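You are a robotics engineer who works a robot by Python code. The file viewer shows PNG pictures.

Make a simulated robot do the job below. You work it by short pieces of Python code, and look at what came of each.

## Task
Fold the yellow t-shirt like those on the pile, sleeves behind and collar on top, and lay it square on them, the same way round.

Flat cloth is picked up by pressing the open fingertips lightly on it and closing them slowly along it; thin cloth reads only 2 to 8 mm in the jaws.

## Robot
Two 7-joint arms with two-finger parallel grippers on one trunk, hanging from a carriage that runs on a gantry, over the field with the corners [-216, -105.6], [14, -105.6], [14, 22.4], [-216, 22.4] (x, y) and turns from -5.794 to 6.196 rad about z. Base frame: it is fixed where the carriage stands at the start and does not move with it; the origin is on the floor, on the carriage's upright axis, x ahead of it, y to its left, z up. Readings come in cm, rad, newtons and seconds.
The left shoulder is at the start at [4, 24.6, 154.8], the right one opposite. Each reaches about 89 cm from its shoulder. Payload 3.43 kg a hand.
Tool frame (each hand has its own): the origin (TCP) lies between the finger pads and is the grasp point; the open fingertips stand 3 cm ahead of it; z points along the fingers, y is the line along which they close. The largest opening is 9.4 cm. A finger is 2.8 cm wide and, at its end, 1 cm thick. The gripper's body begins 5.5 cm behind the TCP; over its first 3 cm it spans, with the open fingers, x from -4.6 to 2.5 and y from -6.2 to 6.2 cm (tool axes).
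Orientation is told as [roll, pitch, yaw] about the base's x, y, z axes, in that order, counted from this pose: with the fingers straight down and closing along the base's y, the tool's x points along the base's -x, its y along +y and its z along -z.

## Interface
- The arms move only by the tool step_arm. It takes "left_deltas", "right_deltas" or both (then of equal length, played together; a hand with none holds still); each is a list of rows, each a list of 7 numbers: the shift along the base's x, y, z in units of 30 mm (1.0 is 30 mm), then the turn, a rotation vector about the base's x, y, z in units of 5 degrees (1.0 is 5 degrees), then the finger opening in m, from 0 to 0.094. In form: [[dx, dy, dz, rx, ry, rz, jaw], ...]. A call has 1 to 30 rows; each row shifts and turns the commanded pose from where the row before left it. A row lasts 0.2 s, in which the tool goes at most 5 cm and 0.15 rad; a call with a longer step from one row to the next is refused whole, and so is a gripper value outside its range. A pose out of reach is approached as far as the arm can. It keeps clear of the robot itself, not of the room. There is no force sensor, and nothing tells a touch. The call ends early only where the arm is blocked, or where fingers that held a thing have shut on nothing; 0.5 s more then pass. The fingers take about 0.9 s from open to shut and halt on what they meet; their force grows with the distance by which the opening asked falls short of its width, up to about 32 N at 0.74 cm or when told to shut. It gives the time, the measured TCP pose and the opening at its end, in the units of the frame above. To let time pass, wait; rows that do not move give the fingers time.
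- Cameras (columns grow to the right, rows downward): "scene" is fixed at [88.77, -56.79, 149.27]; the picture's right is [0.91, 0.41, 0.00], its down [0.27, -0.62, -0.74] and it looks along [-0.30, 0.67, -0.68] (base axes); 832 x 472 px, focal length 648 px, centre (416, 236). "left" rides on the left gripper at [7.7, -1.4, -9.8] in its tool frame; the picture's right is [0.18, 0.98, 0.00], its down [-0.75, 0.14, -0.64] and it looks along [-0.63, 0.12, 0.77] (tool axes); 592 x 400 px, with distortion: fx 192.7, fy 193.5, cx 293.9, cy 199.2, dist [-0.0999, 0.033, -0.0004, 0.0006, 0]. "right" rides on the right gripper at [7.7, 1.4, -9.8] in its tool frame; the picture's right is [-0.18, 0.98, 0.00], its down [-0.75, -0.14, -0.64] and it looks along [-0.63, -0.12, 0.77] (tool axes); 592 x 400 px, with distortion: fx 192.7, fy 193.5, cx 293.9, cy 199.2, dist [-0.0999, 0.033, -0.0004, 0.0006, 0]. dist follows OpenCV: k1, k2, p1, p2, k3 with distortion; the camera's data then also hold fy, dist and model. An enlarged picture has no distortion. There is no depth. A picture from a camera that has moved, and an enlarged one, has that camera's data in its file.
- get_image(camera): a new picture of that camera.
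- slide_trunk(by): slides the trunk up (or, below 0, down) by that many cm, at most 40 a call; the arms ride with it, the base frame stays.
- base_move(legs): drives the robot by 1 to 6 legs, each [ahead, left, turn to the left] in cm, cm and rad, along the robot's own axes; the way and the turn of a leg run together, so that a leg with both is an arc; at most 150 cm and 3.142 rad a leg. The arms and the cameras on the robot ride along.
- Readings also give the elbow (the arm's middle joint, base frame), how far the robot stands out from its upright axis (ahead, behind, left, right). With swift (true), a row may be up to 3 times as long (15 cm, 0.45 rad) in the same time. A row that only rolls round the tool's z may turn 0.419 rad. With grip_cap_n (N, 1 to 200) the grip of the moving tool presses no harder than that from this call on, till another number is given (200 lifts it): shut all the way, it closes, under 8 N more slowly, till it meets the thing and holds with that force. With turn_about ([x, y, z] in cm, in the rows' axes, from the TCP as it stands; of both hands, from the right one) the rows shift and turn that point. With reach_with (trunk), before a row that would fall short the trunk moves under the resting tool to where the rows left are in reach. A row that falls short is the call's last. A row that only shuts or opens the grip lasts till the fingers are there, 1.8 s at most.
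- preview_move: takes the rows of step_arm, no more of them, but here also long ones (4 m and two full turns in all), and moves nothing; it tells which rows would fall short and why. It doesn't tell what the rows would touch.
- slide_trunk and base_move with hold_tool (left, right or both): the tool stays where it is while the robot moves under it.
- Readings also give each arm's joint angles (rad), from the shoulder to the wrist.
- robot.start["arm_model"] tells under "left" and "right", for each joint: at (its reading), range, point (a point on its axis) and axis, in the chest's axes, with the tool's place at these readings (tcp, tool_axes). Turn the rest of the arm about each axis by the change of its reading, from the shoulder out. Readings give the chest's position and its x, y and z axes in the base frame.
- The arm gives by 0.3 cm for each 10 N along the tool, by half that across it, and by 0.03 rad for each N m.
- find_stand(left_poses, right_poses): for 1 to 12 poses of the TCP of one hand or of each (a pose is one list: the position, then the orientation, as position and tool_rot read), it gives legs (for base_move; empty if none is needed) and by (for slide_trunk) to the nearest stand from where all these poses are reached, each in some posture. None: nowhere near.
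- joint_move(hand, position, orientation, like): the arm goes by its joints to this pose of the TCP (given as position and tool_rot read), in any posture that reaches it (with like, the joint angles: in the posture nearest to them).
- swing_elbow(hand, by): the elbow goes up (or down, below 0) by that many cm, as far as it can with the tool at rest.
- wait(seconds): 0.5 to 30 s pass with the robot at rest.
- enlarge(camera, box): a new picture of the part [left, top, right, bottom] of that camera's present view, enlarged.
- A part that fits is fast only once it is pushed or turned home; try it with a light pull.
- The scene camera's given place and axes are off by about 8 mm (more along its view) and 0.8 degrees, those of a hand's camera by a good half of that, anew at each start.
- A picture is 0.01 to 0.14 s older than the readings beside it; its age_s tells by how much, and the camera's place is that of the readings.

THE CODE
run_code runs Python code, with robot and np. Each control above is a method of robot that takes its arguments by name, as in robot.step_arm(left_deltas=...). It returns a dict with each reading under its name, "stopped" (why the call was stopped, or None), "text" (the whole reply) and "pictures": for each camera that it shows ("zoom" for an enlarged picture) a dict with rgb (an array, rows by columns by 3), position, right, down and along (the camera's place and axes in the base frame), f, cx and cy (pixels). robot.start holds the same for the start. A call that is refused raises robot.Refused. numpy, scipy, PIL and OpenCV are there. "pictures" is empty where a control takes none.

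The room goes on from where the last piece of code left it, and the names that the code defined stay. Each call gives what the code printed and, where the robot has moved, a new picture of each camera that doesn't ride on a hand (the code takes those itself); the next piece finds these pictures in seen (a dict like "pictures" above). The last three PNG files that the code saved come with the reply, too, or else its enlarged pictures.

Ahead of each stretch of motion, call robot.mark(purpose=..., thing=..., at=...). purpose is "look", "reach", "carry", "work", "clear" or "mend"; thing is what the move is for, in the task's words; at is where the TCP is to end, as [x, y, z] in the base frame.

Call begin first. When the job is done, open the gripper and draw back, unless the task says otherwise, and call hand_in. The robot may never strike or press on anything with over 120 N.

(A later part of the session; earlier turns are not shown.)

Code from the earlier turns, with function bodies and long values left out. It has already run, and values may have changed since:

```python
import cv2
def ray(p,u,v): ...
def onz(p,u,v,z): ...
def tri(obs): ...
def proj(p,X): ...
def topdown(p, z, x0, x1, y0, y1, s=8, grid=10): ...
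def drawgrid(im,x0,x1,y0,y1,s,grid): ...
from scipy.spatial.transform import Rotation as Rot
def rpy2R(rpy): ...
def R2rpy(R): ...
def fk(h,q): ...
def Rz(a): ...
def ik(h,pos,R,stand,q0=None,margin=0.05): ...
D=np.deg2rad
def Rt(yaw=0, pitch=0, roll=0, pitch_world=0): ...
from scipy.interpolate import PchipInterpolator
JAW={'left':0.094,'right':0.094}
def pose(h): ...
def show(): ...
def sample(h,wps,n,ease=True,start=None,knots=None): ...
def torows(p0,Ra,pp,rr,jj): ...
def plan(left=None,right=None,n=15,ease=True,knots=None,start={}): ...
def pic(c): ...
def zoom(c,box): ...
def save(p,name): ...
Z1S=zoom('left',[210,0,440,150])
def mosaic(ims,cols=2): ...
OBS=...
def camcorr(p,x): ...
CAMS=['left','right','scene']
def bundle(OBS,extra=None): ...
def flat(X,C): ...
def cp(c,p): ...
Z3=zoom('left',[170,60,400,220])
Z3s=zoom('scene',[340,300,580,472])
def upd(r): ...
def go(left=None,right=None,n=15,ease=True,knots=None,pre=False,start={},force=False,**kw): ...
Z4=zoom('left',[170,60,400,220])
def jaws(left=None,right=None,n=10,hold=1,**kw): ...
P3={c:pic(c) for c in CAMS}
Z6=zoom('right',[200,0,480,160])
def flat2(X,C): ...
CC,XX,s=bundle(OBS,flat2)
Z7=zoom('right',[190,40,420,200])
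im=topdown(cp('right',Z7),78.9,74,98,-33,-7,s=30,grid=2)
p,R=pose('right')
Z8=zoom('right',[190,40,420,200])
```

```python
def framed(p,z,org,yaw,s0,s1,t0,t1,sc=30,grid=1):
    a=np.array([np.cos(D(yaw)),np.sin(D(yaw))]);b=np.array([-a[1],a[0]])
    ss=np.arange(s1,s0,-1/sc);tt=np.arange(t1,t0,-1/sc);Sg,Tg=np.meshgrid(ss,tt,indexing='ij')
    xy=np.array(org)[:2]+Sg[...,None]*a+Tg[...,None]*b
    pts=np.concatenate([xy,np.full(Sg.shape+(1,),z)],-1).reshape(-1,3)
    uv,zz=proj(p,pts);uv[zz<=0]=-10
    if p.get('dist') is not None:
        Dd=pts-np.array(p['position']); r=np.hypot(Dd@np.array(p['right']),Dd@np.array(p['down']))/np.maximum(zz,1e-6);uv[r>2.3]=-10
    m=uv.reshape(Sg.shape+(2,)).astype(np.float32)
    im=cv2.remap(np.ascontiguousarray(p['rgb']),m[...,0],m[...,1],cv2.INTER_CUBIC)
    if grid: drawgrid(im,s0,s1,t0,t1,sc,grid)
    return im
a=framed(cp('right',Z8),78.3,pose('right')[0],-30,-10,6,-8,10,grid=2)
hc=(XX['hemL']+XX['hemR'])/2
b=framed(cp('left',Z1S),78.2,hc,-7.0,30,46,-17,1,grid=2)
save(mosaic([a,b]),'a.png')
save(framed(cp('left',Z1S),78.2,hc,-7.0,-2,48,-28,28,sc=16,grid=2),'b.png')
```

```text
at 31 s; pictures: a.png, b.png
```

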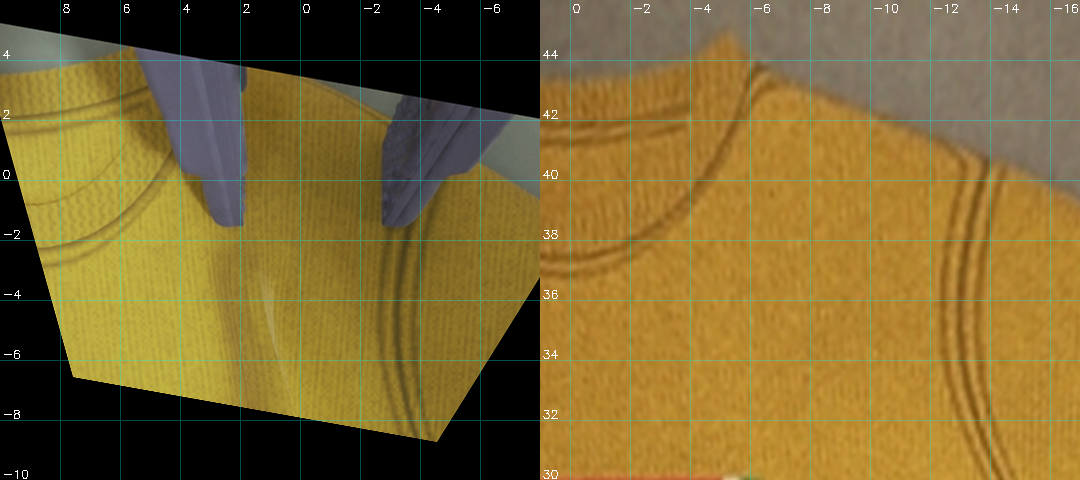

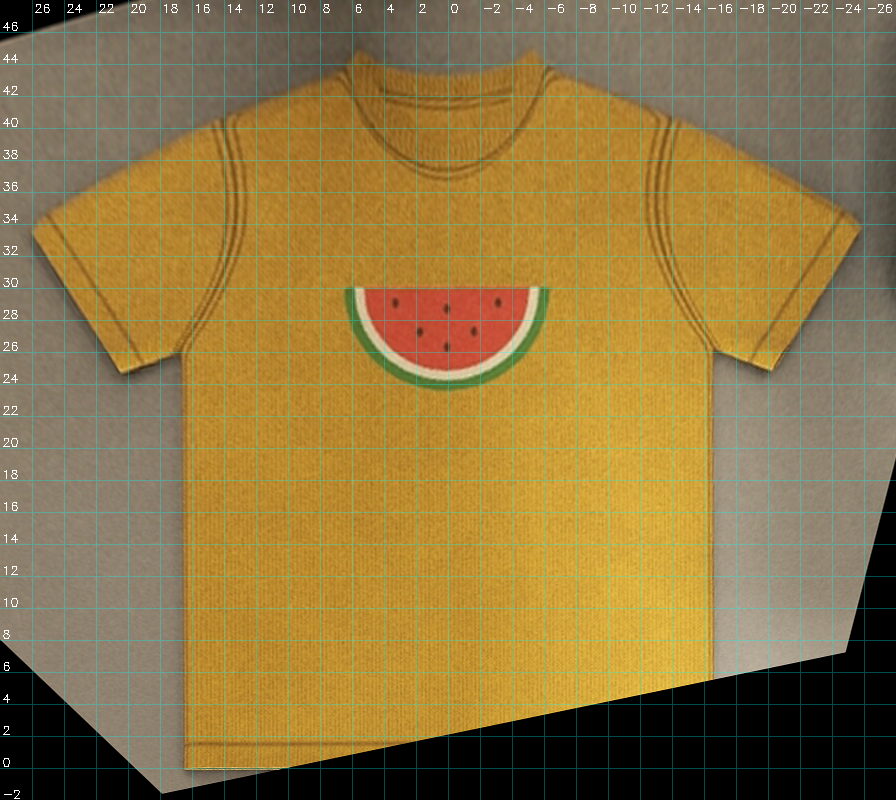

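```python
a_=np.array([np.cos(D(-30)),np.sin(D(-30)),0]);b_=np.array([-a_[1],a_[0],0])
p=pose('right')[0];tg=p+1.1*b_+0.4*a_;tg[2]=81.05
robot.mark(purpose='mend',thing='yellow t-shirt shoulder',at=list(tg))
go(right=[(p+[0,0,0.9]+0.15*b_,None,0.045),(tg+[0,0,1.1]-0.15*b_,None,0.045),(tg,Rt(-30,1),0.045)],n=6);show()
Z9=zoom('right',[190,40,420,200])
save(framed(cp('right',Z9),78.3,pose('right')[0],-30,-10,6,-8,10,grid=2),'a.png')
```

```text
Traceback (most recent call last):
  File "code27", line 5, in <module>
    go(right=[(p+[0,0,0.9]+0.15*b_,None,0.045),(tg+[0,0,1.1]-0.15*b_,None,0.045),(tg,Rt(-30,1),0.045)],n=6);show()
    ~~^^^^^^^^^^^^^^^^^^^^^^^^^^^^^^^^^^^^^^^^^^^^^^^^^^^^^^^^^^^^^^^^^^^^^^^^^^^^^^^^^^^^^^^^^^^^^^^^^^^^^
  File "code15", line 14, in go
    if 'every row is in reach' not in t and not force: raise RuntimeError(t)
                                                       ^^^^^^^^^^^^^^^^^^^^^
RuntimeError: right hand would fall short: row 4, 6 (row 4: the arm is stretched; short by 0.3 cm and 0.0 rad; the last pose is in reach with the trunk moved by -5.0 cm; with reach_with the robot looks for a place from which the rows are in reach)
at 31 s; pictures: scene
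```

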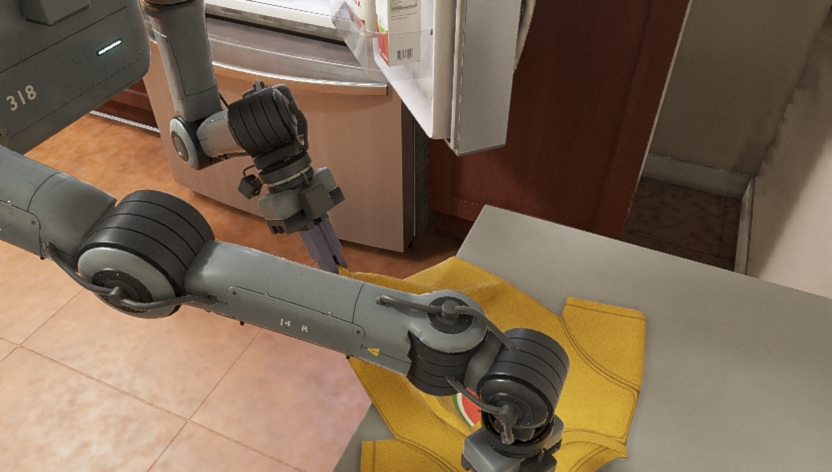

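```python
p=pose('right')[0];tg=p+1.1*b_+0.15*a_;tg[2]=81.12
robot.mark(purpose='mend',thing='yellow t-shirt shoulder',at=list(tg))
go(right=[(p+[0,0,0.9]+0.15*b_,Rt(-30,3),0.045),(tg+[0,0,1.1]-0.15*b_,Rt(-30,5),0.045),(tg,Rt(-30,5),0.045)],n=6);show()
Z9=zoom('right',[190,40,420,200])
save(framed(cp('right',Z9),78.3,pose('right')[0],-30,-10,6,-8,10,grid=2),'a.png')
```

```text
left [51.99, -2.97, 88.75] [ -0.2 -30.7 -18.1] gap 0.46 q [-0.098, 0.01, -0.417, 2.306, -0.613, -1.702, 0.681] elbow [17.2, 15.7, 86.7]
right [84.27, -19.27, 81.31] [ -0.2  -4.6 -29.9] gap 4.49 q [1.08, -0.208, -0.129, 0.353, 0.216, -1.384, 0.552] elbow [48.3, -25.2, 107.9]
t 32.9 base [13.33, -7.88, -0.001] chest [13.71, -7.96, 120.72]
at 33 s; pictures: scene, a.png
```

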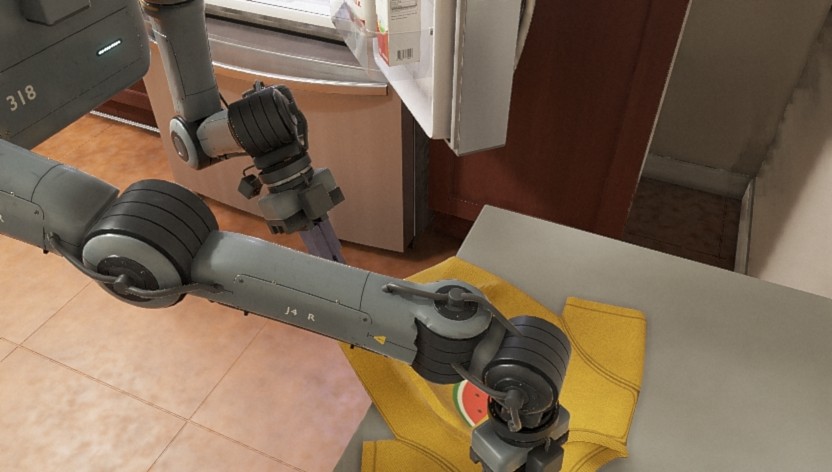

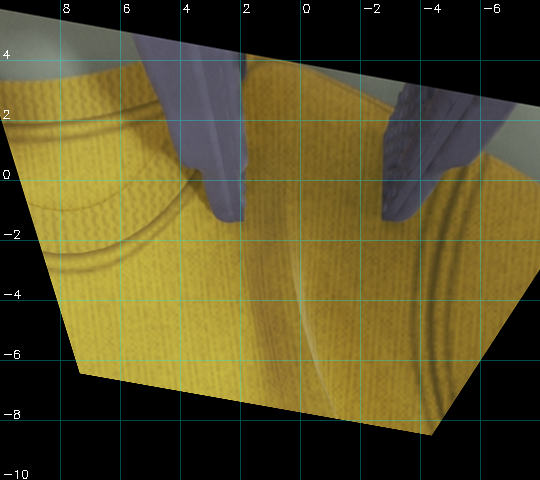

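```python
robot.mark(purpose='reach',thing='yellow t-shirt shoulder',at=list(pose('right')[0]))
jaws(right=0.0,n=5,hold=0);show()
Z10=zoom('right',[170,20,440,220]);save(Z10,'a.png')
def tip(h):
    p,R=pose(h);return p+3*R[:,2]
print(tip('left'),tip('right'),np.linalg.norm(tip('left')-tip('right')))
```

```text
left [52.01, -2.96, 88.76] [ -0.2 -30.7 -18.1] gap 0.46 q [-0.098, 0.009, -0.417, 2.306, -0.613, -1.702, 0.681] elbow [17.2, 15.7, 86.7]
right [84.33, -19.26, 81.32] [  0.2  -4.7 -30.1] gap 0.5 q [1.07, -0.208, -0.127, 0.37, 0.225, -1.388, 0.545] elbow [48.2, -25.2, 107.6]
t 35.5 base [13.33, -7.88, -0.001] chest [13.73, -7.95, 120.71]
[53.46250189 -3.44752927 86.18074556] [ 84.54714117 -19.37537181  78.3300938 ] 35.79921367807643
at 36 s; pictures: scene, a.png
```

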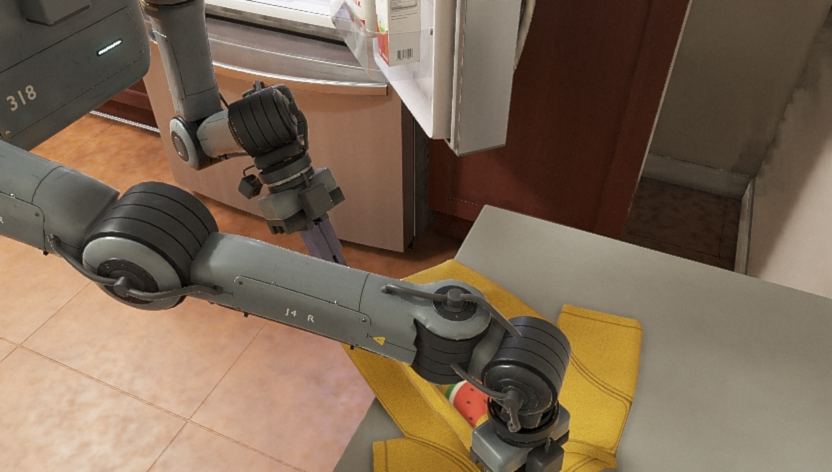

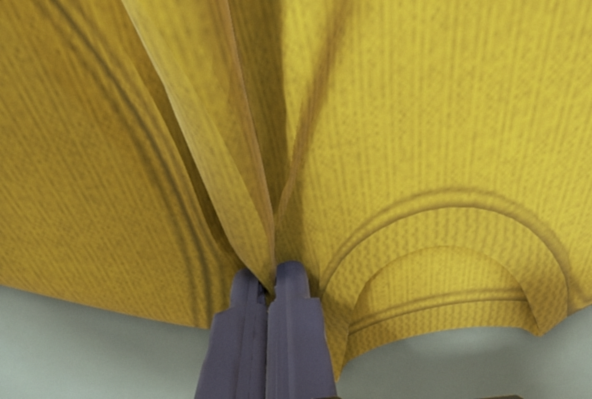

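```python
KN=[]
def addtips(c,z,pos,rotdeg,gap,uvm,uvp):
    R=rpy2R(D(np.array(rotdeg)))
    KN.append((c,z,np.array(pos)+R@[1.3,-gap/2,2.95],uvm));KN.append((c,z,np.array(pos)+R@[1.3,gap/2,2.95],uvp))
addtips('left',Z4,[72.72,-13.72,81.27],[0,-0.2,-7.1],4.42,(240,221),(379,246))
addtips('right',Z8,[83.47,-20.2,81.27],[0.1,-1.2,-30.1],4.5,(188,294),(338,266))
def flat3(X,C):
    r=flat2(X,C)
    for c,z,P,uv in KN: r+=list((proj(camcorr(z,C[c]),P)[0][0]-uv)/2.5)
    return r
for c,z,P,uv in KN: print(c,proj(z,P)[0].round(0),proj(cp(c,z),P)[0].round(0),uv)
CC,XX,s=bundle(OBS,flat3)
for c in CC: print(c,CC[c][:3].round(2),np.rad2deg(CC[c][3:]).round(2))
for k in XX: print(k,XX[k].round(2))
print(np.abs(s.fun).max(),np.sqrt(np.mean(s.fun**2)))
def T(tp,R,j=None): return (np.array(tp,float)-3*R[:,2],R,j)
for cz in (130,134,138):
  st=(13.7,-8,0,cz);print('cz',cz)
  for x,z,pw in [(67,112,30),(67,112,40),(76,103,20),(86,94,10),(86,94,20),(78,92,30),(68.5,80,60)]:
    o=[]
    for h,y in (('left',16),('right',-22)):
        w=T((x,y,z),Rt(-90,pitch_world=pw));q,e,pts=ik(h,w[0],w[1],st);o.append((round(e,1),q.round(2).tolist()))
    print(x,z,pw,o)
```

```text
left [[256. 234.]] [[256. 228.]] (240, 221)
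left [[396. 258.]] [[389. 252.]] (379, 246)
right [[190. 309.]] [[204. 297.]] (188, 294)
right [[331. 285.]] [[349. 274.]] (338, 266)
left [ 0.46  0.49 -0.65] [-0.17  0.2  -0.08]
right [-0.07  0.19  0.41] [-0.85  0.04 -0.63]
scene [ 0.3  -0.5   1.02] [ 0.23  0.01 -0.14]
hemL [73.95 12.23 78.09]
hemR [ 70.02 -20.73  78.09]
melL [102.61  -1.23  78.27]
melR [101.16 -14.14  78.27]
seed1 [101.26  -4.45  78.28]
seed2 [99.31 -5.79 78.28]
seed3 [98.17 -7.34 78.27]
seed4 [100.58  -7.61  78.27]
seed5 [98.95 -9.13 78.27]
slvL1 [99.   13.36 78.14]
armpitL [100.01   9.4   78.09]
slvR [102.59 -33.94  78.15]
tabNL [64.16 28.13 77.38]
colR [115.12 -53.68  82.83]
redFR [111.34 -56.71  83.59]
tabFR [124.55 -83.89  77.38]
colL2 [95.62 -9.59 78.19]
slvL2 [93.51 14.19 78.24]
4.678618868600361 0.8603093547098045
cz 130
67 112 30 [(np.float64(2.5), [0.38, 0.0, -0.02, 2.21, -0.0, -1.96, -1.55]), (np.float64(2.5), [0.44, 0.03, -0.3, 2.16, -0.0, -1.96, 1.88])]
67 112 40 [(np.float64(0.0), [0.36, -0.16, 0.13, 2.27, -0.33, -1.93, -1.44]), (np.float64(0.0), [0.52, 0.27, -0.56, 2.22, 0.38, -1.94, 1.82])]
76 103 20 [(np.float64(0.0), [0.61, -0.15, 0.24, 1.66, -0.6, -1.94, -1.2]), (np.float64(0.0), [0.68, 0.08, -0.5, 1.6, 0.68, -1.94, 1.38])]
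86 94 10 [(np.float64(0.0), [0.99, 0.07, 0.02, 0.72, -0.73, -1.53, -0.91]), (np.float64(0.0), [1.03, -0.22, -0.1, 0.62, 0.73, -1.47, 1.08])]
86 94 20 [(np.float64(0.0), [0.83, 0.1, -0.02, 0.99, -0.8, -1.44, -0.8]), (np.float64(0.0), [0.86, -0.23, -0.12, 0.91, 0.84, -1.39, 0.96])]
78 92 30 [(np.float64(0.0), [0.43, 0.11, 0.02, 1.55, -0.84, -1.41, -0.75]), (np.float64(0.0), [0.47, -0.17, -0.29, 1.46, 1.03, -1.36, 0.84])]
68.5 80 60 [(np.float64(0.0), [0.06, 0.65, -0.81, 1.71, 0.45, -0.58, -0.89]), (np.float64(0.0), [-0.21, -0.35, -0.0, 1.68, 0.12, -0.4, 1.19])]
cz 134
67 112 30 [(np.float64(0.7), [0.34, 0.0, -0.02, 2.18, -0.0, -1.96, -1.55]), (np.float64(0.8), [0.39, 0.04, -0.32, 2.13, -0.0, -1.96, 1.89])]
67 112 40 [(np.float64(0.0), [0.26, -0.18, 0.15, 2.26, -0.41, -1.81, -1.39]), (np.float64(0.0), [0.45, 0.33, -0.61, 2.2, 0.45, -1.84, 1.81])]
76 103 20 [(np.float64(0.0), [0.55, -0.13, 0.23, 1.62, -0.67, -1.85, -1.13]), (np.float64(0.0), [0.63, 0.07, -0.5, 1.56, 0.76, -1.85, 1.3])]
86 94 10 [(np.float64(0.0), [0.98, 0.09, -0.06, 0.64, -0.66, -1.4, -0.93]), (np.float64(0.0), [1.01, -0.22, -0.04, 0.54, 0.62, -1.36, 1.16])]
86 94 20 [(np.float64(0.0), [0.81, 0.13, -0.1, 0.93, -0.73, -1.32, -0.82]), (np.float64(0.0), [0.83, -0.26, -0.04, 0.85, 0.76, -1.27, 0.99])]
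78 92 30 [(np.float64(0.0), [0.4, 0.2, -0.09, 1.5, -0.72, -1.29, -0.75]), (np.float64(0.0), [0.41, -0.26, -0.17, 1.41, 0.89, -1.22, 0.86])]
68.5 80 60 [(np.float64(0.0), [0.08, 0.61, -0.85, 1.57, 0.47, -0.49, -0.87]), (np.float64(0.0), [-0.18, -0.35, 0.05, 1.55, 0.07, -0.29, 1.2])]
cz 138
67 112 30 [(np.float64(0.0), [0.29, -0.19, 0.17, 2.14, -0.43, -1.9, -1.37]), (np.float64(0.0), [0.44, 0.25, -0.57, 2.09, 0.51, -1.92, 1.69])]
67 112 40 [(np.float64(0.0), [0.18, -0.18, 0.18, 2.23, -0.53, -1.69, -1.3]), (np.float64(0.0), [0.4, 0.37, -0.68, 2.17, 0.57, -1.73, 1.76])]
76 103 20 [(np.float64(0.0), [0.51, -0.09, 0.22, 1.57, -0.75, -1.75, -1.03]), (np.float64(0.0), [0.58, 0.03, -0.49, 1.5, 0.86, -1.75, 1.19])]
86 94 10 [(np.float64(0.0), [0.98, 0.09, -0.13, 0.52, -0.56, -1.28, -1.01]), (np.float64(0.0), [1.03, -0.21, 0.02, 0.4, 0.48, -1.23, 1.27])]
86 94 20 [(np.float64(0.0), [0.81, 0.16, -0.2, 0.84, -0.66, -1.2, -0.83]), (np.float64(0.0), [0.83, -0.27, 0.05, 0.75, 0.69, -1.14, 1.01])]
78 92 30 [(np.float64(0.0), [0.4, 0.28, -0.23, 1.42, -0.65, -1.16, -0.7]), (np.float64(0.0), [0.39, -0.35, -0.01, 1.34, 0.79, -1.07, 0.81])]
68.5 80 60 [(np.float64(0.0), [0.11, 0.55, -0.89, 1.41, 0.49, -0.39, -0.83]), (np.float64(0.0), [-0.14, -0.35, 0.12, 1.39, 0.02, -0.19, 1.2])]
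at 36 s; pictures: none, as the robot has not moved
```

```python
robot.mark(purpose='work',thing='yellow t-shirt',at=[84.3,-19.3,97.3])
upd(robot.slide_trunk(by=16));show()
def smooth(n,a=None):
    u=np.arange(1,n+1)/n;a=a or min(0.25,3/n);v=1/(1-a)
    return np.clip(np.where(u<a,v*u*u/(2*a),np.where(u>1-a,1-v*(1-u)**2/(2*a),v*(u-a/2))),0,1)
from scipy.spatial.transform import Slerp
def run_poses(L=None,Rr=None,jl=None,jr=None,pre=False,force=False,**kw):
    a={}
    for h,W,j in (('left',L,jl),('right',Rr,jr)):
        if W is not None:
            p0,Ra=pose(h);jj=np.full(len(W),JAW[h]) if j is None else np.broadcast_to(j,(len(W),))
            a[h+'_deltas']=torows(p0,Ra,[w[0] for w in W],[w[1] for w in W],jj)
    t=robot.preview_move(**a)['text']
    if pre or ('every row is in reach' not in t and not force):
        for k,v in a.items():
            v=np.array(v);print(k,'max step',(3*np.linalg.norm(v[:,:3],axis=1)).max().round(2),(D(5)*np.linalg.norm(v[:,3:6],axis=1)).max().round(3))
        print(t)
        if pre: return 'every row is in reach' in t
        raise RuntimeError('not moved')
    r=upd(robot.step_arm(**a,**kw))
    for k,v in a.items(): JAW[k[:-7]]=v[-1][6]
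    return r
def pair(tl1,tr1,Rl1,Rr1,n,zlead=0.0):
    tl0,tr0=tip('left'),tip('right');Rl0,Rr0=pose('left')[1],pose('right')[1]
    tl1,tr1=np.array(tl1,float),np.array(tr1,float)
    c0,c1=(tl0+tr0)/2,(tl1+tr1)/2;d0,d1=tl0-tr0,tl1-tr1
    L=[];Rr=[]
    sl=Slerp([0,1],Rot.from_matrix([Rl0,Rl1]));sr=Slerp([0,1],Rot.from_matrix([Rr0,Rr1]))
    for u in smooth(n):
        c=c0+(c1-c0)*u;c[2]+=(c1[2]-c0[2])*zlead*u*(1-u)
        d=d0+(d1-d0)*u;d*=(np.linalg.norm(d0)*(1-u)+np.linalg.norm(d1)*u)/np.linalg.norm(d)
        L.append(T(c+d/2,sl(u).as_matrix()));Rr.append(T(c-d/2,sr(u).as_matrix()))
    return L,Rr
L_,R_=pair((66,11.8,113),(66,-26,113),Rt(-90,pitch_world=36),Rt(-90,pitch_world=36),20,0.3)
run_poses(L_,R_,pre=True)
save(pic('left'),'a.png');save(pic('right'),'b.png')
```

```text
left [51.92, -3.0, 104.71] [ -0.2 -30.6 -18.1] gap 0.46 q [-0.098, 0.01, -0.419, 2.304, -0.614, -1.702, 0.684] elbow [17.2, 15.8, 102.7]
right [84.1, -19.31, 96.88] [  0.1  -4.6 -30.1] gap 0.5 q [1.065, -0.208, -0.127, 0.37, 0.227, -1.381, 0.545] elbow [48.1, -25.2, 123.4]
t 38.0 base [13.33, -7.88, -0.001] chest [13.68, -7.95, 136.75]
left_deltas max step 1.56 0.078
right_deltas max step 1.83 0.07
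left hand would fall short: row 5, 6, 7, 8, 9, 10, 11, 12, 13, 14, 15, 16, 17, 18, 19 (row 5: the arm would meet the robot's body; short by 0.8 cm and 0.035 rad; another posture of the arm reaches the last pose; with reach_with the robot looks for a place from which the rows are in reach)
at 38 s; pictures: scene, a.png, b.png
```

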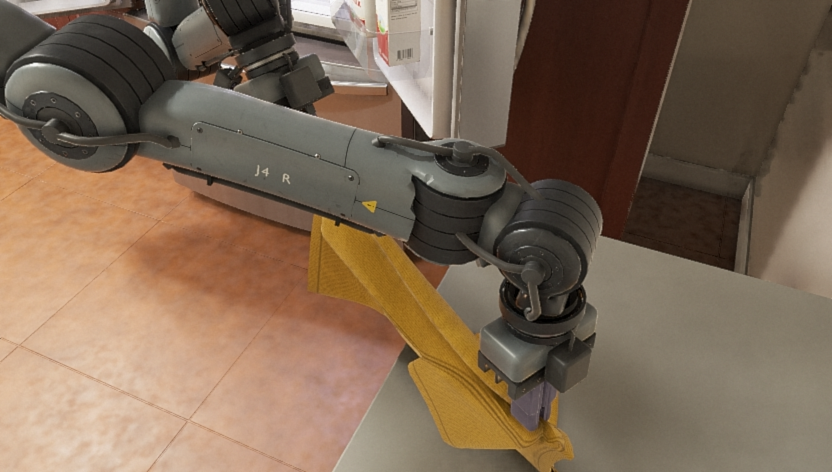

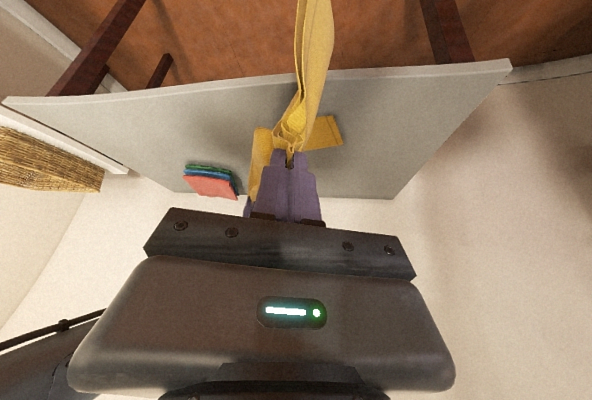

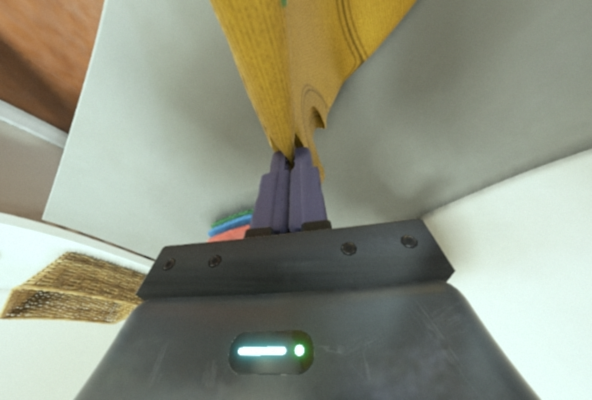

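```python
def pair2(tl1,tr1,Rl1,Rr1,n,zlead=0.0,rlead=0.0,bulge=(0,0,0),mid=None):
    tl0,tr0=tip('left'),tip('right');Rl0,Rr0=pose('left')[1],pose('right')[1]
    tl1,tr1=np.array(tl1,float),np.array(tr1,float)
    c0,c1=(tl0+tr0)/2,(tl1+tr1)/2;d0,d1=tl0-tr0,tl1-tr1
    L=[];Rr=[]
    sl=Slerp([0,1],Rot.from_matrix([Rl0,Rl1])) if mid is None else Slerp([0,0.5,1],Rot.from_matrix([Rl0,mid,Rl1]))
    sr=Slerp([0,1],Rot.from_matrix([Rr0,Rr1]))
    for u in smooth(n):
        c=c0+(c1-c0)*u+4*u*(1-u)*np.array(bulge);c[2]+=(c1[2]-c0[2])*zlead*u*(1-u)
        d=d0+(d1-d0)*u;d*=(np.linalg.norm(d0)*(1-u)+np.linalg.norm(d1)*u)/np.linalg.norm(d)
        L.append(T(c+d/2,sl(u+rlead*u*(1-u)).as_matrix()));Rr.append(T(c-d/2,sr(u).as_matrix()))
    return L,Rr
for kw in [dict(zlead=-0.3),dict(zlead=-0.3,bulge=(4,0,0)),dict(zlead=0,bulge=(4,2,0),rlead=-0.5),dict(mid=Rt(-50,pitch_world=42)),dict(mid=Rt(-50,pitch_world=42),bulge=(3,0,0))]:
    print(kw)
    L_,R_=pair2((66,11.8,113),(66,-26,113),Rt(-90,pitch_world=38),Rt(-90,pitch_world=38),20,**kw)
    run_poses(L_,R_,pre=True)
```

```text
{'zlead': -0.3}
left_deltas max step 1.45 0.078
right_deltas max step 1.87 0.071
left hand would fall short: row 8, 9, 10, 11, 12, 13, 14, 15, 16, 17, 18, 19 (row 8: the arm would meet the robot's body; short by 1.5 cm and 0.07 rad; another posture of the arm reaches the last pose; with reach_with the robot looks for a place from which the rows are in reach)
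{'zlead': -0.3, 'bulge': (4, 0, 0)}
left_deltas max step 1.7 0.078
right_deltas max step 2.38 0.071
every row is in reach
{'zlead': 0, 'bulge': (4, 2, 0), 'rlead': -0.5}
left_deltas max step 2.04 0.108
right_deltas max step 2.28 0.071
left hand would fall short: row 6, 7, 8, 9, 10, 11, 12, 13, 14, 15, 16, 17, 18, 19 (row 6: the arm would meet the robot's body; short by 0.8 cm and 0.017 rad; another posture of the arm reaches the last pose; with reach_with the robot looks for a place from which the rows are in reach)
{'mid': array([[-0.47768429,  0.56928196,  0.66913061],
       [ 0.76604444,  0.64278761,  0.        ],
       [-0.43010886,  0.51258378, -0.74314483]])}
left_deltas max step 1.48 0.083
right_deltas max step 1.83 0.071
every row is in reach
{'mid': array([[-0.47768429,  0.56928196,  0.66913061],
       [ 0.76604444,  0.64278761,  0.        ],
       [-0.43010886,  0.51258378, -0.74314483]]), 'bulge': (3, 0, 0)}
left_deltas max step 1.61 0.083
right_deltas max step 2.12 0.071
every row is in reach
at 39 s; pictures: scene
```

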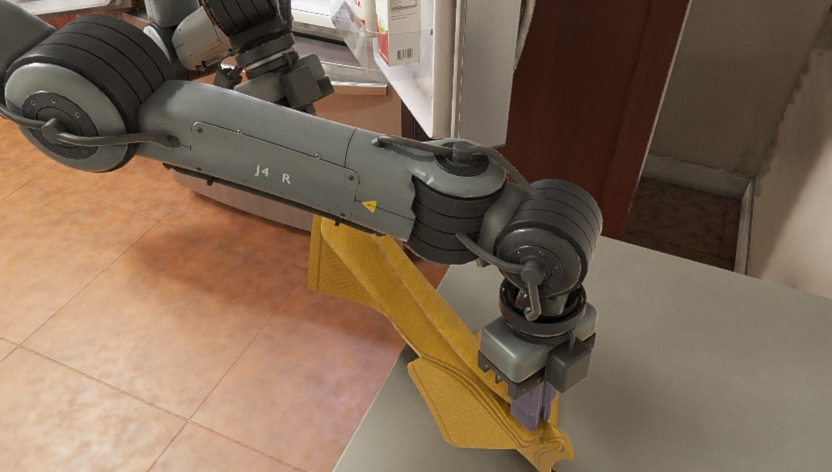

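```python
robot.mark(purpose='work',thing='yellow t-shirt',at=[64.2,-26,115.4])
L_,R_=pair2((66,11.8,113),(66,-26,113),Rt(-90,pitch_world=38),Rt(-90,pitch_world=38),20,mid=Rt(-50,pitch_world=42),bulge=(1.5,0,0))
run_poses(L_,R_);show()
P4={c:pic(c) for c in CAMS}
save(P4['left'],'a.png');save(P4['right'],'b.png')
print(tip('left'),tip('right'))
```

```text
left [64.17, 11.86, 115.34] [ 38.3   0.  -90.4] gap 0.45 q [0.22, -0.195, 0.073, 2.246, -0.592, -1.82, -1.152] elbow [28.0, 10.3, 105.0]
right [64.19, -26.03, 115.41] [ 37.8  -0.3 -89.8] gap 0.46 q [0.48, 0.476, -0.703, 2.218, 0.881, -1.869, 1.506] elbow [34.1, -46.3, 110.3]
t 43.3 base [13.33, -7.87, -0.001] chest [13.69, -7.94, 136.76]
[ 66.02820309  11.84661388 112.98481379] [ 66.02938229 -26.03486699 113.04005293]
at 43 s; pictures: scene, a.png, b.png
```

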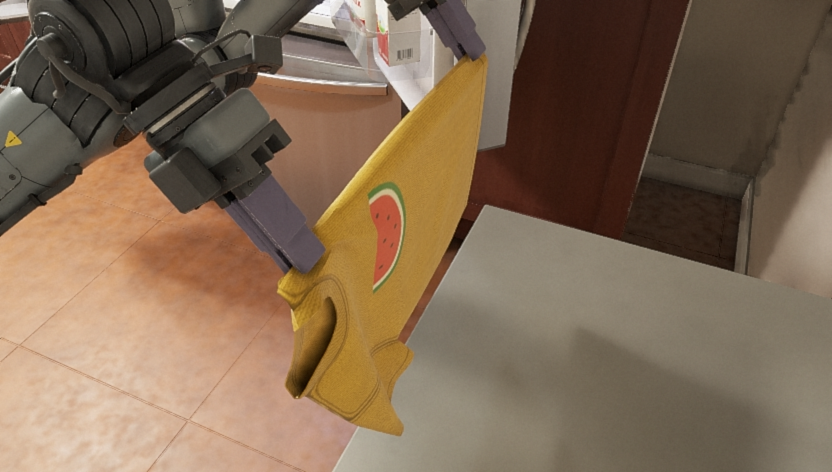

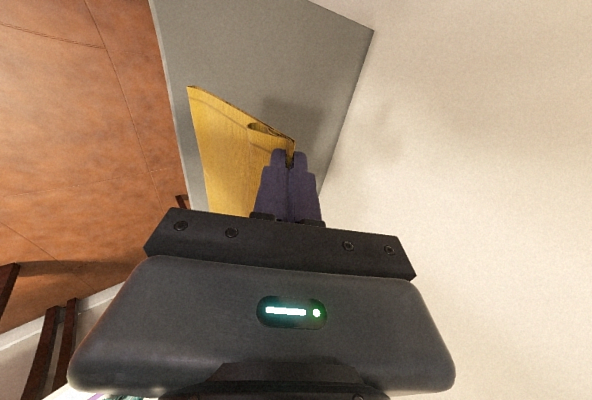

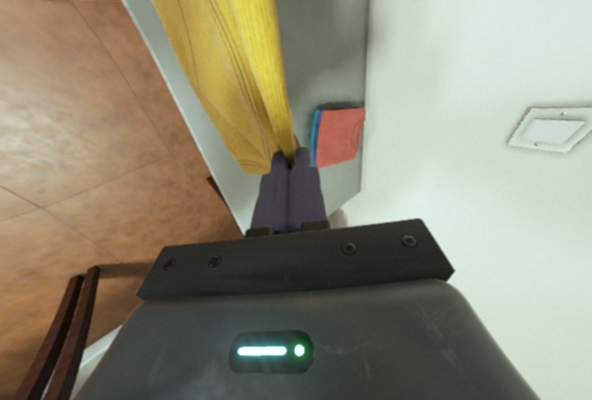

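```python
Za=zoom('scene',[240,220,500,460]);save(Za,'a.png')
Zb=zoom('right',[130,0,340,190]);save(Zb,'b.png')
Zc=zoom('left',[160,60,330,220]);save(Zc,'c.png')
sc=cp('scene',P4['scene'])
for uv in [(402,435),(414,353),(297,398)]:
    print(uv,[onz(sc,*uv,z).round(1).tolist() for z in (79,81,84,88,95,100)])
```

```text
(402, 435) [[70.3, -18.5, 79.0], [70.8, -19.5, 81.0], [71.6, -21.1, 84.0], [72.7, -23.3, 88.0], [74.5, -27.0, 95.0], [75.8, -29.6, 100.0]]
(414, 353) [[66.7, -6.8, 79.0], [67.3, -8.2, 81.0], [68.2, -10.3, 84.0], [69.5, -13.1, 88.0], [71.7, -17.9, 95.0], [73.2, -21.4, 100.0]]
(297, 398) [[56.1, -19.2, 79.0], [57.0, -20.2, 81.0], [58.4, -21.8, 84.0], [60.3, -23.9, 88.0], [63.5, -27.5, 95.0], [65.9, -30.1, 100.0]]
at 44 s; pictures: a.png, b.png, c.png
```

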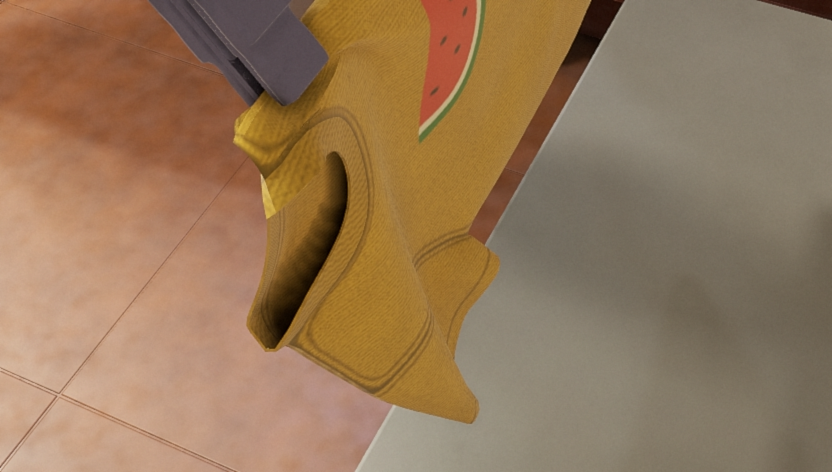

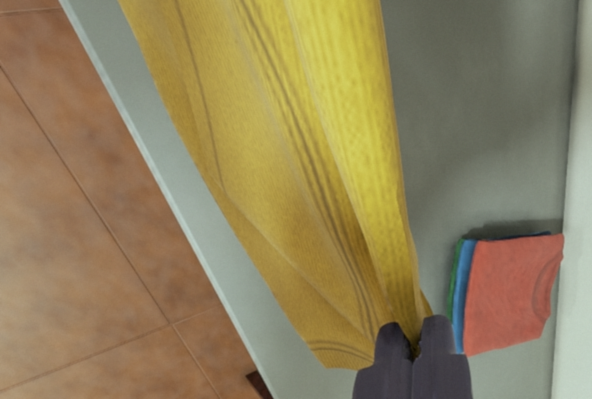

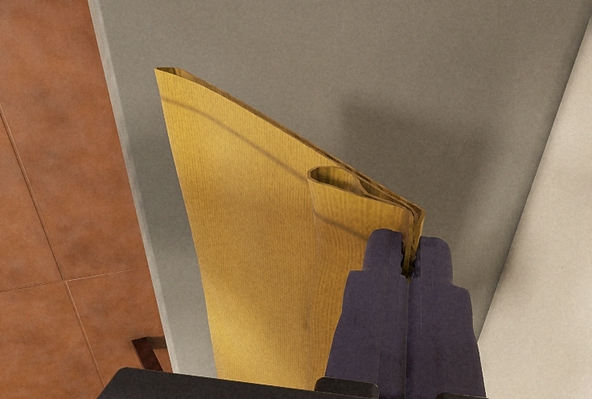

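```python
def profile(pts,n,yl=11.8,yr=-26.0,ease=True,dxr=0.0):
    # pts: (x,z,pitch) of the fingertips, both hands; starts from the present
    out=[]
    for h,y in (('left',yl),('right',yr)):
        t=tip(h);R=pose(h)[1];pw=np.rad2deg(np.arctan2(R[0,2],-R[2,2]))
        Q=np.array([[t[0],t[2],pw]]+[list(p) for p in pts],float)
        k=np.r_[0,np.cumsum(np.linalg.norm(np.diff(Q[:,:2],axis=0),axis=1))];k/=k[-1]
        if h=='right': Q[:,0]+=dxr*k
        u=smooth(n) if ease else np.arange(1,n+1)/n
        q=PchipInterpolator(k,Q)(u)
        out.append([T((a,t[1]+(y-t[1])*uu,b),Rt(-90,pitch_world=c)) for (a,b,c),uu in zip(q,u)])
    return out
L_,R_=profile([(59.5,111,46),(57.5,107.5,45),(60,105,40),(68,104,30),(76,103.3,24)],22)
if run_poses(L_,R_,pre=True):
    robot.mark(purpose='work',thing='yellow t-shirt',at=list(R_[-1][0]))
    run_poses(L_,R_);show()
    P5={c:pic(c) for c in CAMS}
    save(P5['left'],'a.png');save(P5['right'],'b.png')
```

```text
left_deltas max step 1.86 0.047
right_deltas max step 1.86 0.047
every row is in reach
left [74.79, 11.78, 106.06] [ 23.8  -0.1 -89.7] gap 0.45 q [0.464, -0.079, 0.058, 1.648, -0.593, -1.717, -1.03] elbow [35.6, 14.2, 107.9]
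right [74.7, -25.98, 106.04] [ 24.2   0.1 -90.3] gap 0.44 q [0.52, 0.08, -0.41, 1.618, 0.815, -1.724, 1.171] elbow [37.0, -34.1, 108.8]
t 48.8 base [13.33, -7.88, -0.001] chest [13.68, -7.95, 136.75]
at 49 s; pictures: scene, a.png, b.png
```

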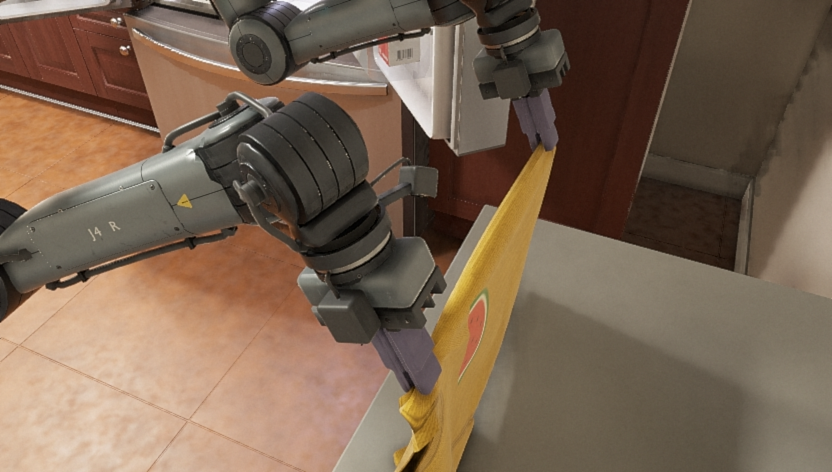

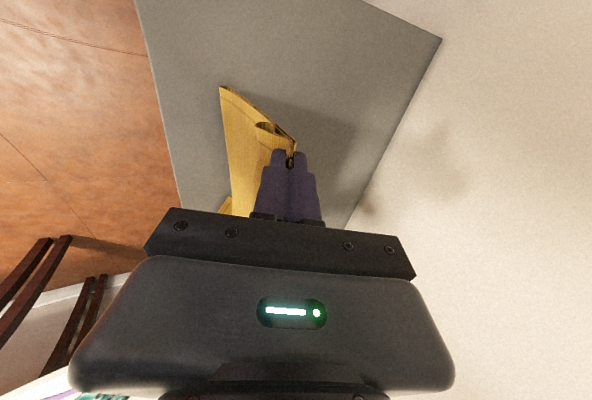

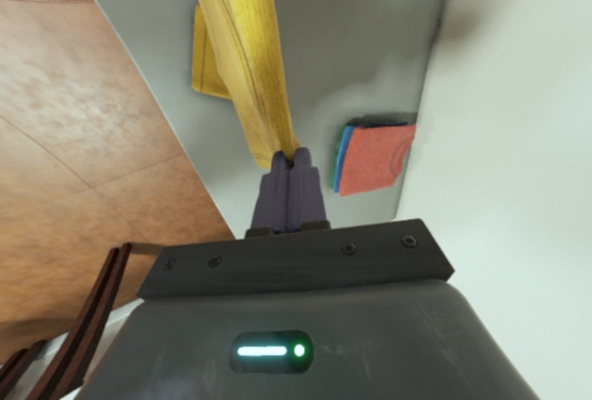

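```python
Za=zoom('right',[150,0,330,190]);Zb=zoom('left',[170,60,340,230])
save(Za,'a.png');save(Zb,'b.png')
print('sleeve tip',onz(cp('right',P5['right']),193,91,78.3).round(1),onz(cp('right',P5['right']),196,6,78.3).round(1),onz(cp('right',P5['right']),231,100,78.3).round(1))
print('hem corner',[onz(cp('left',P5['left']),220,86,z).round(1) for z in (78.3,80)])
```

```text
sleeve tip [ 69.9 -21.6  78.3] [ 74.9 -12.4  78.3] [ 75.1 -24.5  78.3]
hem corner [array([73.9, 12. , 78.3]), array([73.7, 12.3, 80. ])]
at 50 s; pictures: a.png, b.png
```

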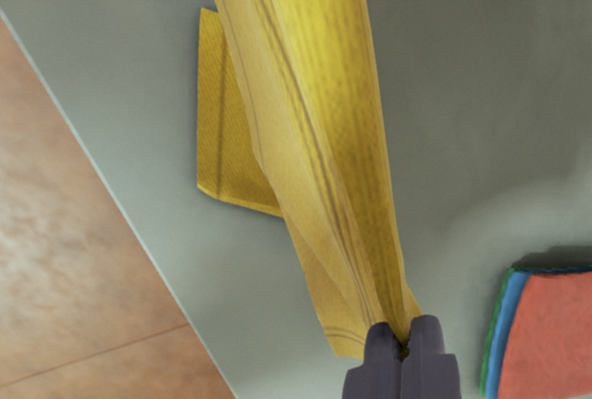

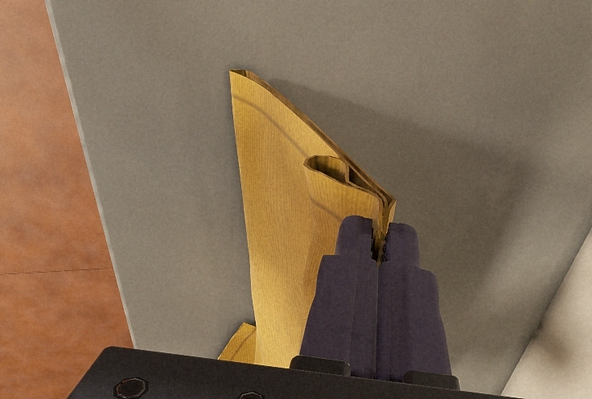

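```python
L_,R_=profile([(80.5,101.3,21),(86,95.5,20)],10)
robot.mark(purpose='work',thing='yellow t-shirt',at=list(R_[-1][0]))
run_poses(L_,R_);show()
P6={c:pic(c) for c in CAMS}
Za=zoom('right',[90,0,330,190]);Zb=zoom('left',[130,50,350,230])
save(Za,'a.png');save(Zb,'b.png')
```

```text
left [84.94, 11.83, 98.39] [ 20.2   0.3 -90. ] gap 0.44 q [0.763, 0.049, -0.141, 0.969, -0.454, -1.349, -1.018] elbow [43.3, 17.9, 114.4]
right [85.03, -25.99, 98.36] [ 19.8  -0.3 -90. ] gap 0.43 q [0.778, -0.166, -0.045, 0.913, 0.572, -1.318, 1.122] elbow [43.3, -26.8, 115.2]
t 52.4 base [13.33, -7.88, -0.001] chest [13.69, -7.95, 136.75]
at 53 s; pictures: scene, a.png, b.png
```

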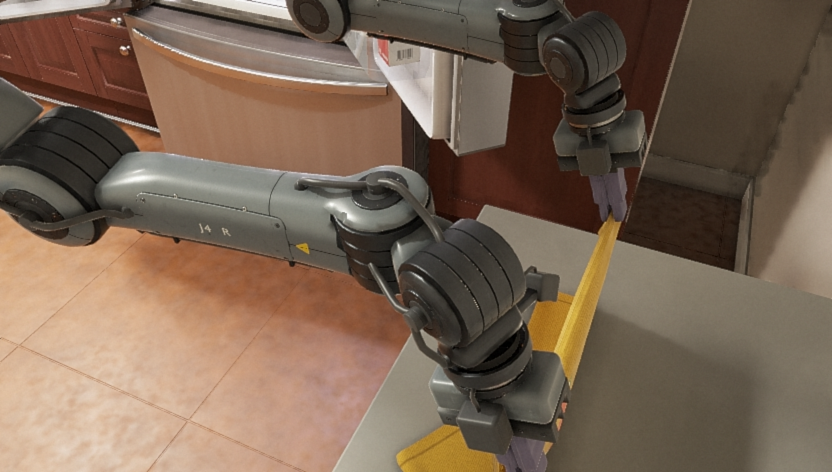

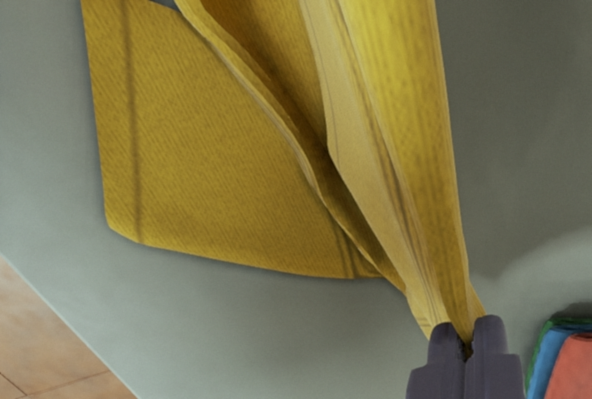

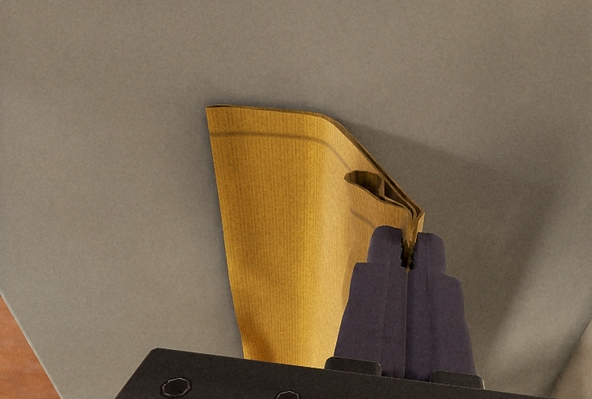

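```python
save(mosaic([topdown(cp('right',P6['right']),78.3,62,94,-34,18,s=14,grid=2),topdown(cp('left',P6['left']),78.3,62,94,-34,18,s=14,grid=2)],cols=1),'a.png')
save(zoom('scene',[380,270,640,472]),'b.png')
save(mosaic([P6['left'],P6['right']]),'c.png')
```

```text
at 53 s; pictures: a.png, b.png, c.png
```

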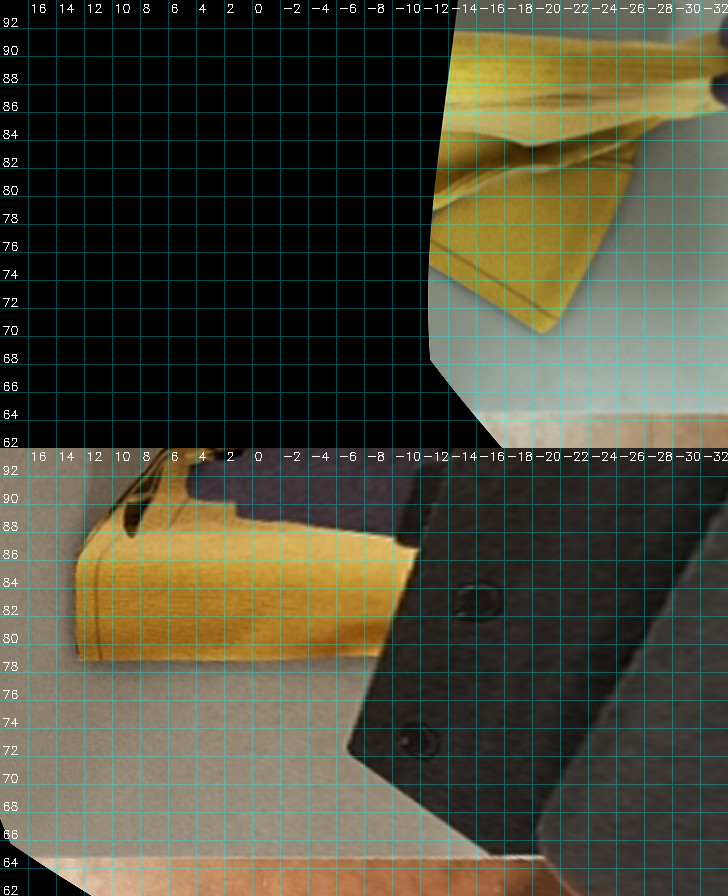

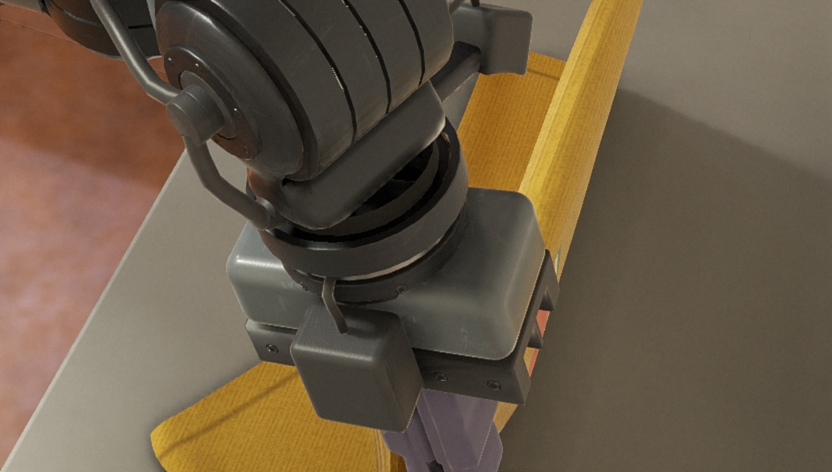

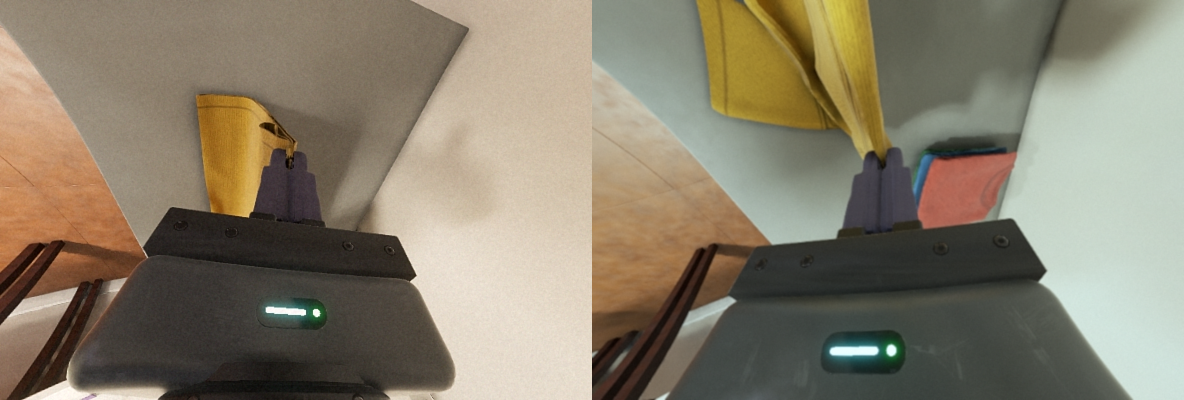

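```python
L_,R_=profile([(82.5,93.6,27),(77.5,88.6,42),(73,83,55),(70.6,79.9,63)],20)
run_poses(L_,R_,pre=True)
L_,R_=profile([(82.5,93.6,27),(77.5,88.6,42),(75,85.6,49)],13)
robot.mark(purpose='work',thing='yellow t-shirt',at=list(R_[-1][0]))
run_poses(L_,R_);show()
P7={c:pic(c) for c in CAMS}
Za=zoom('right',[150,0,450,200]);Zb=zoom('left',[170,60,420,230])
save(Za,'a.png');save(Zb,'b.png');save(zoom('scene',[380,270,640,472]),'c.png')
```

```text
left_deltas max step 1.47 0.051
right_deltas max step 1.47 0.05
every row is in reach
left [72.72, 11.8, 87.58] [ 48.7  -0.2 -90.3] gap 0.44 q [0.199, 0.394, -0.6, 1.52, 0.119, -0.773, -0.956] elbow [26.6, 28.1, 105.9]
right [72.74, -26.05, 87.56] [ 48.9   0.3 -89.8] gap 0.42 q [0.052, -0.077, -0.124, 1.51, 0.18, -0.709, 1.487] elbow [22.6, -29.6, 103.2]
t 56.5 base [13.33, -7.88, -0.001] chest [13.69, -7.95, 136.76]
at 57 s; pictures: scene, a.png, b.png, c.png
```

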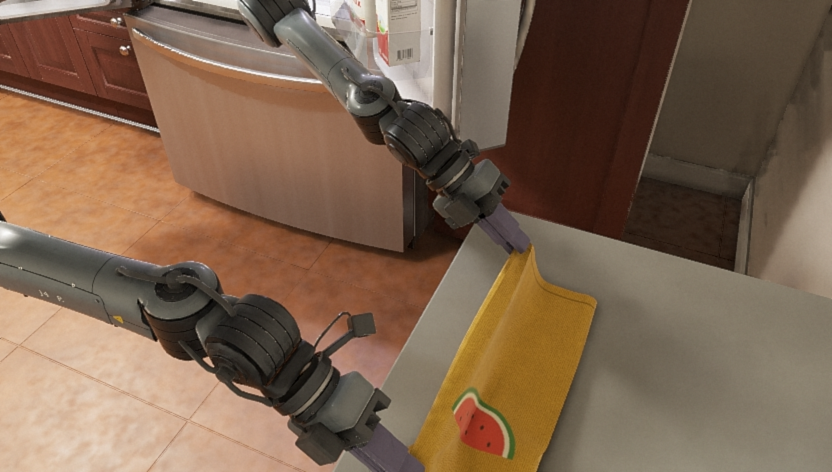

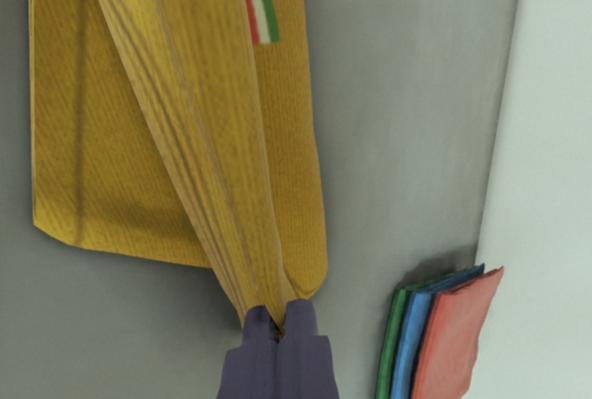

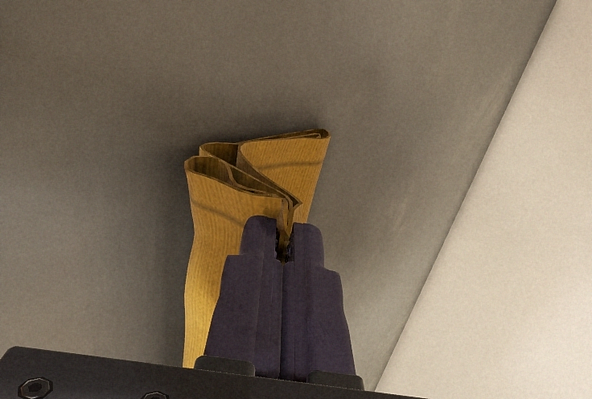

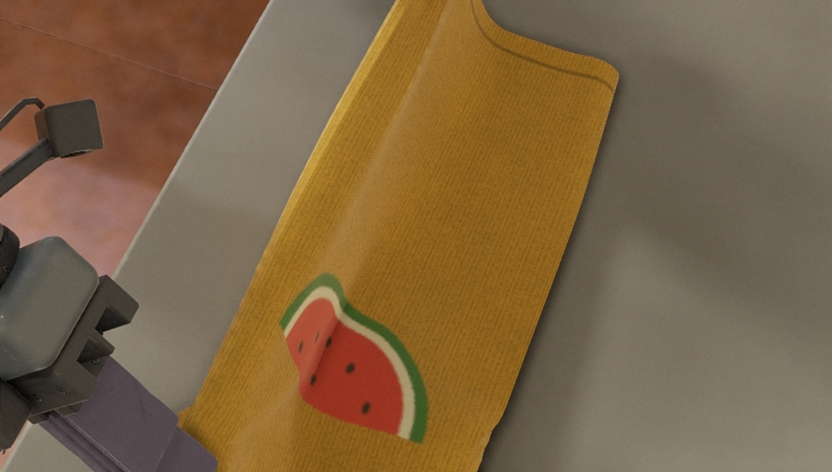

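```python
save(topdown(cp('scene',P7['scene']),79.2,62,94,-28,18,s=20,grid=2),'a.png')
save(zoom('left',[230,90,330,170]),'b.png')
save(topdown(cp('right',P7['right']),79.2,62,94,-36,-6,s=20,grid=2),'c.png')
```

```text
at 57 s; pictures: a.png, b.png, c.png
```

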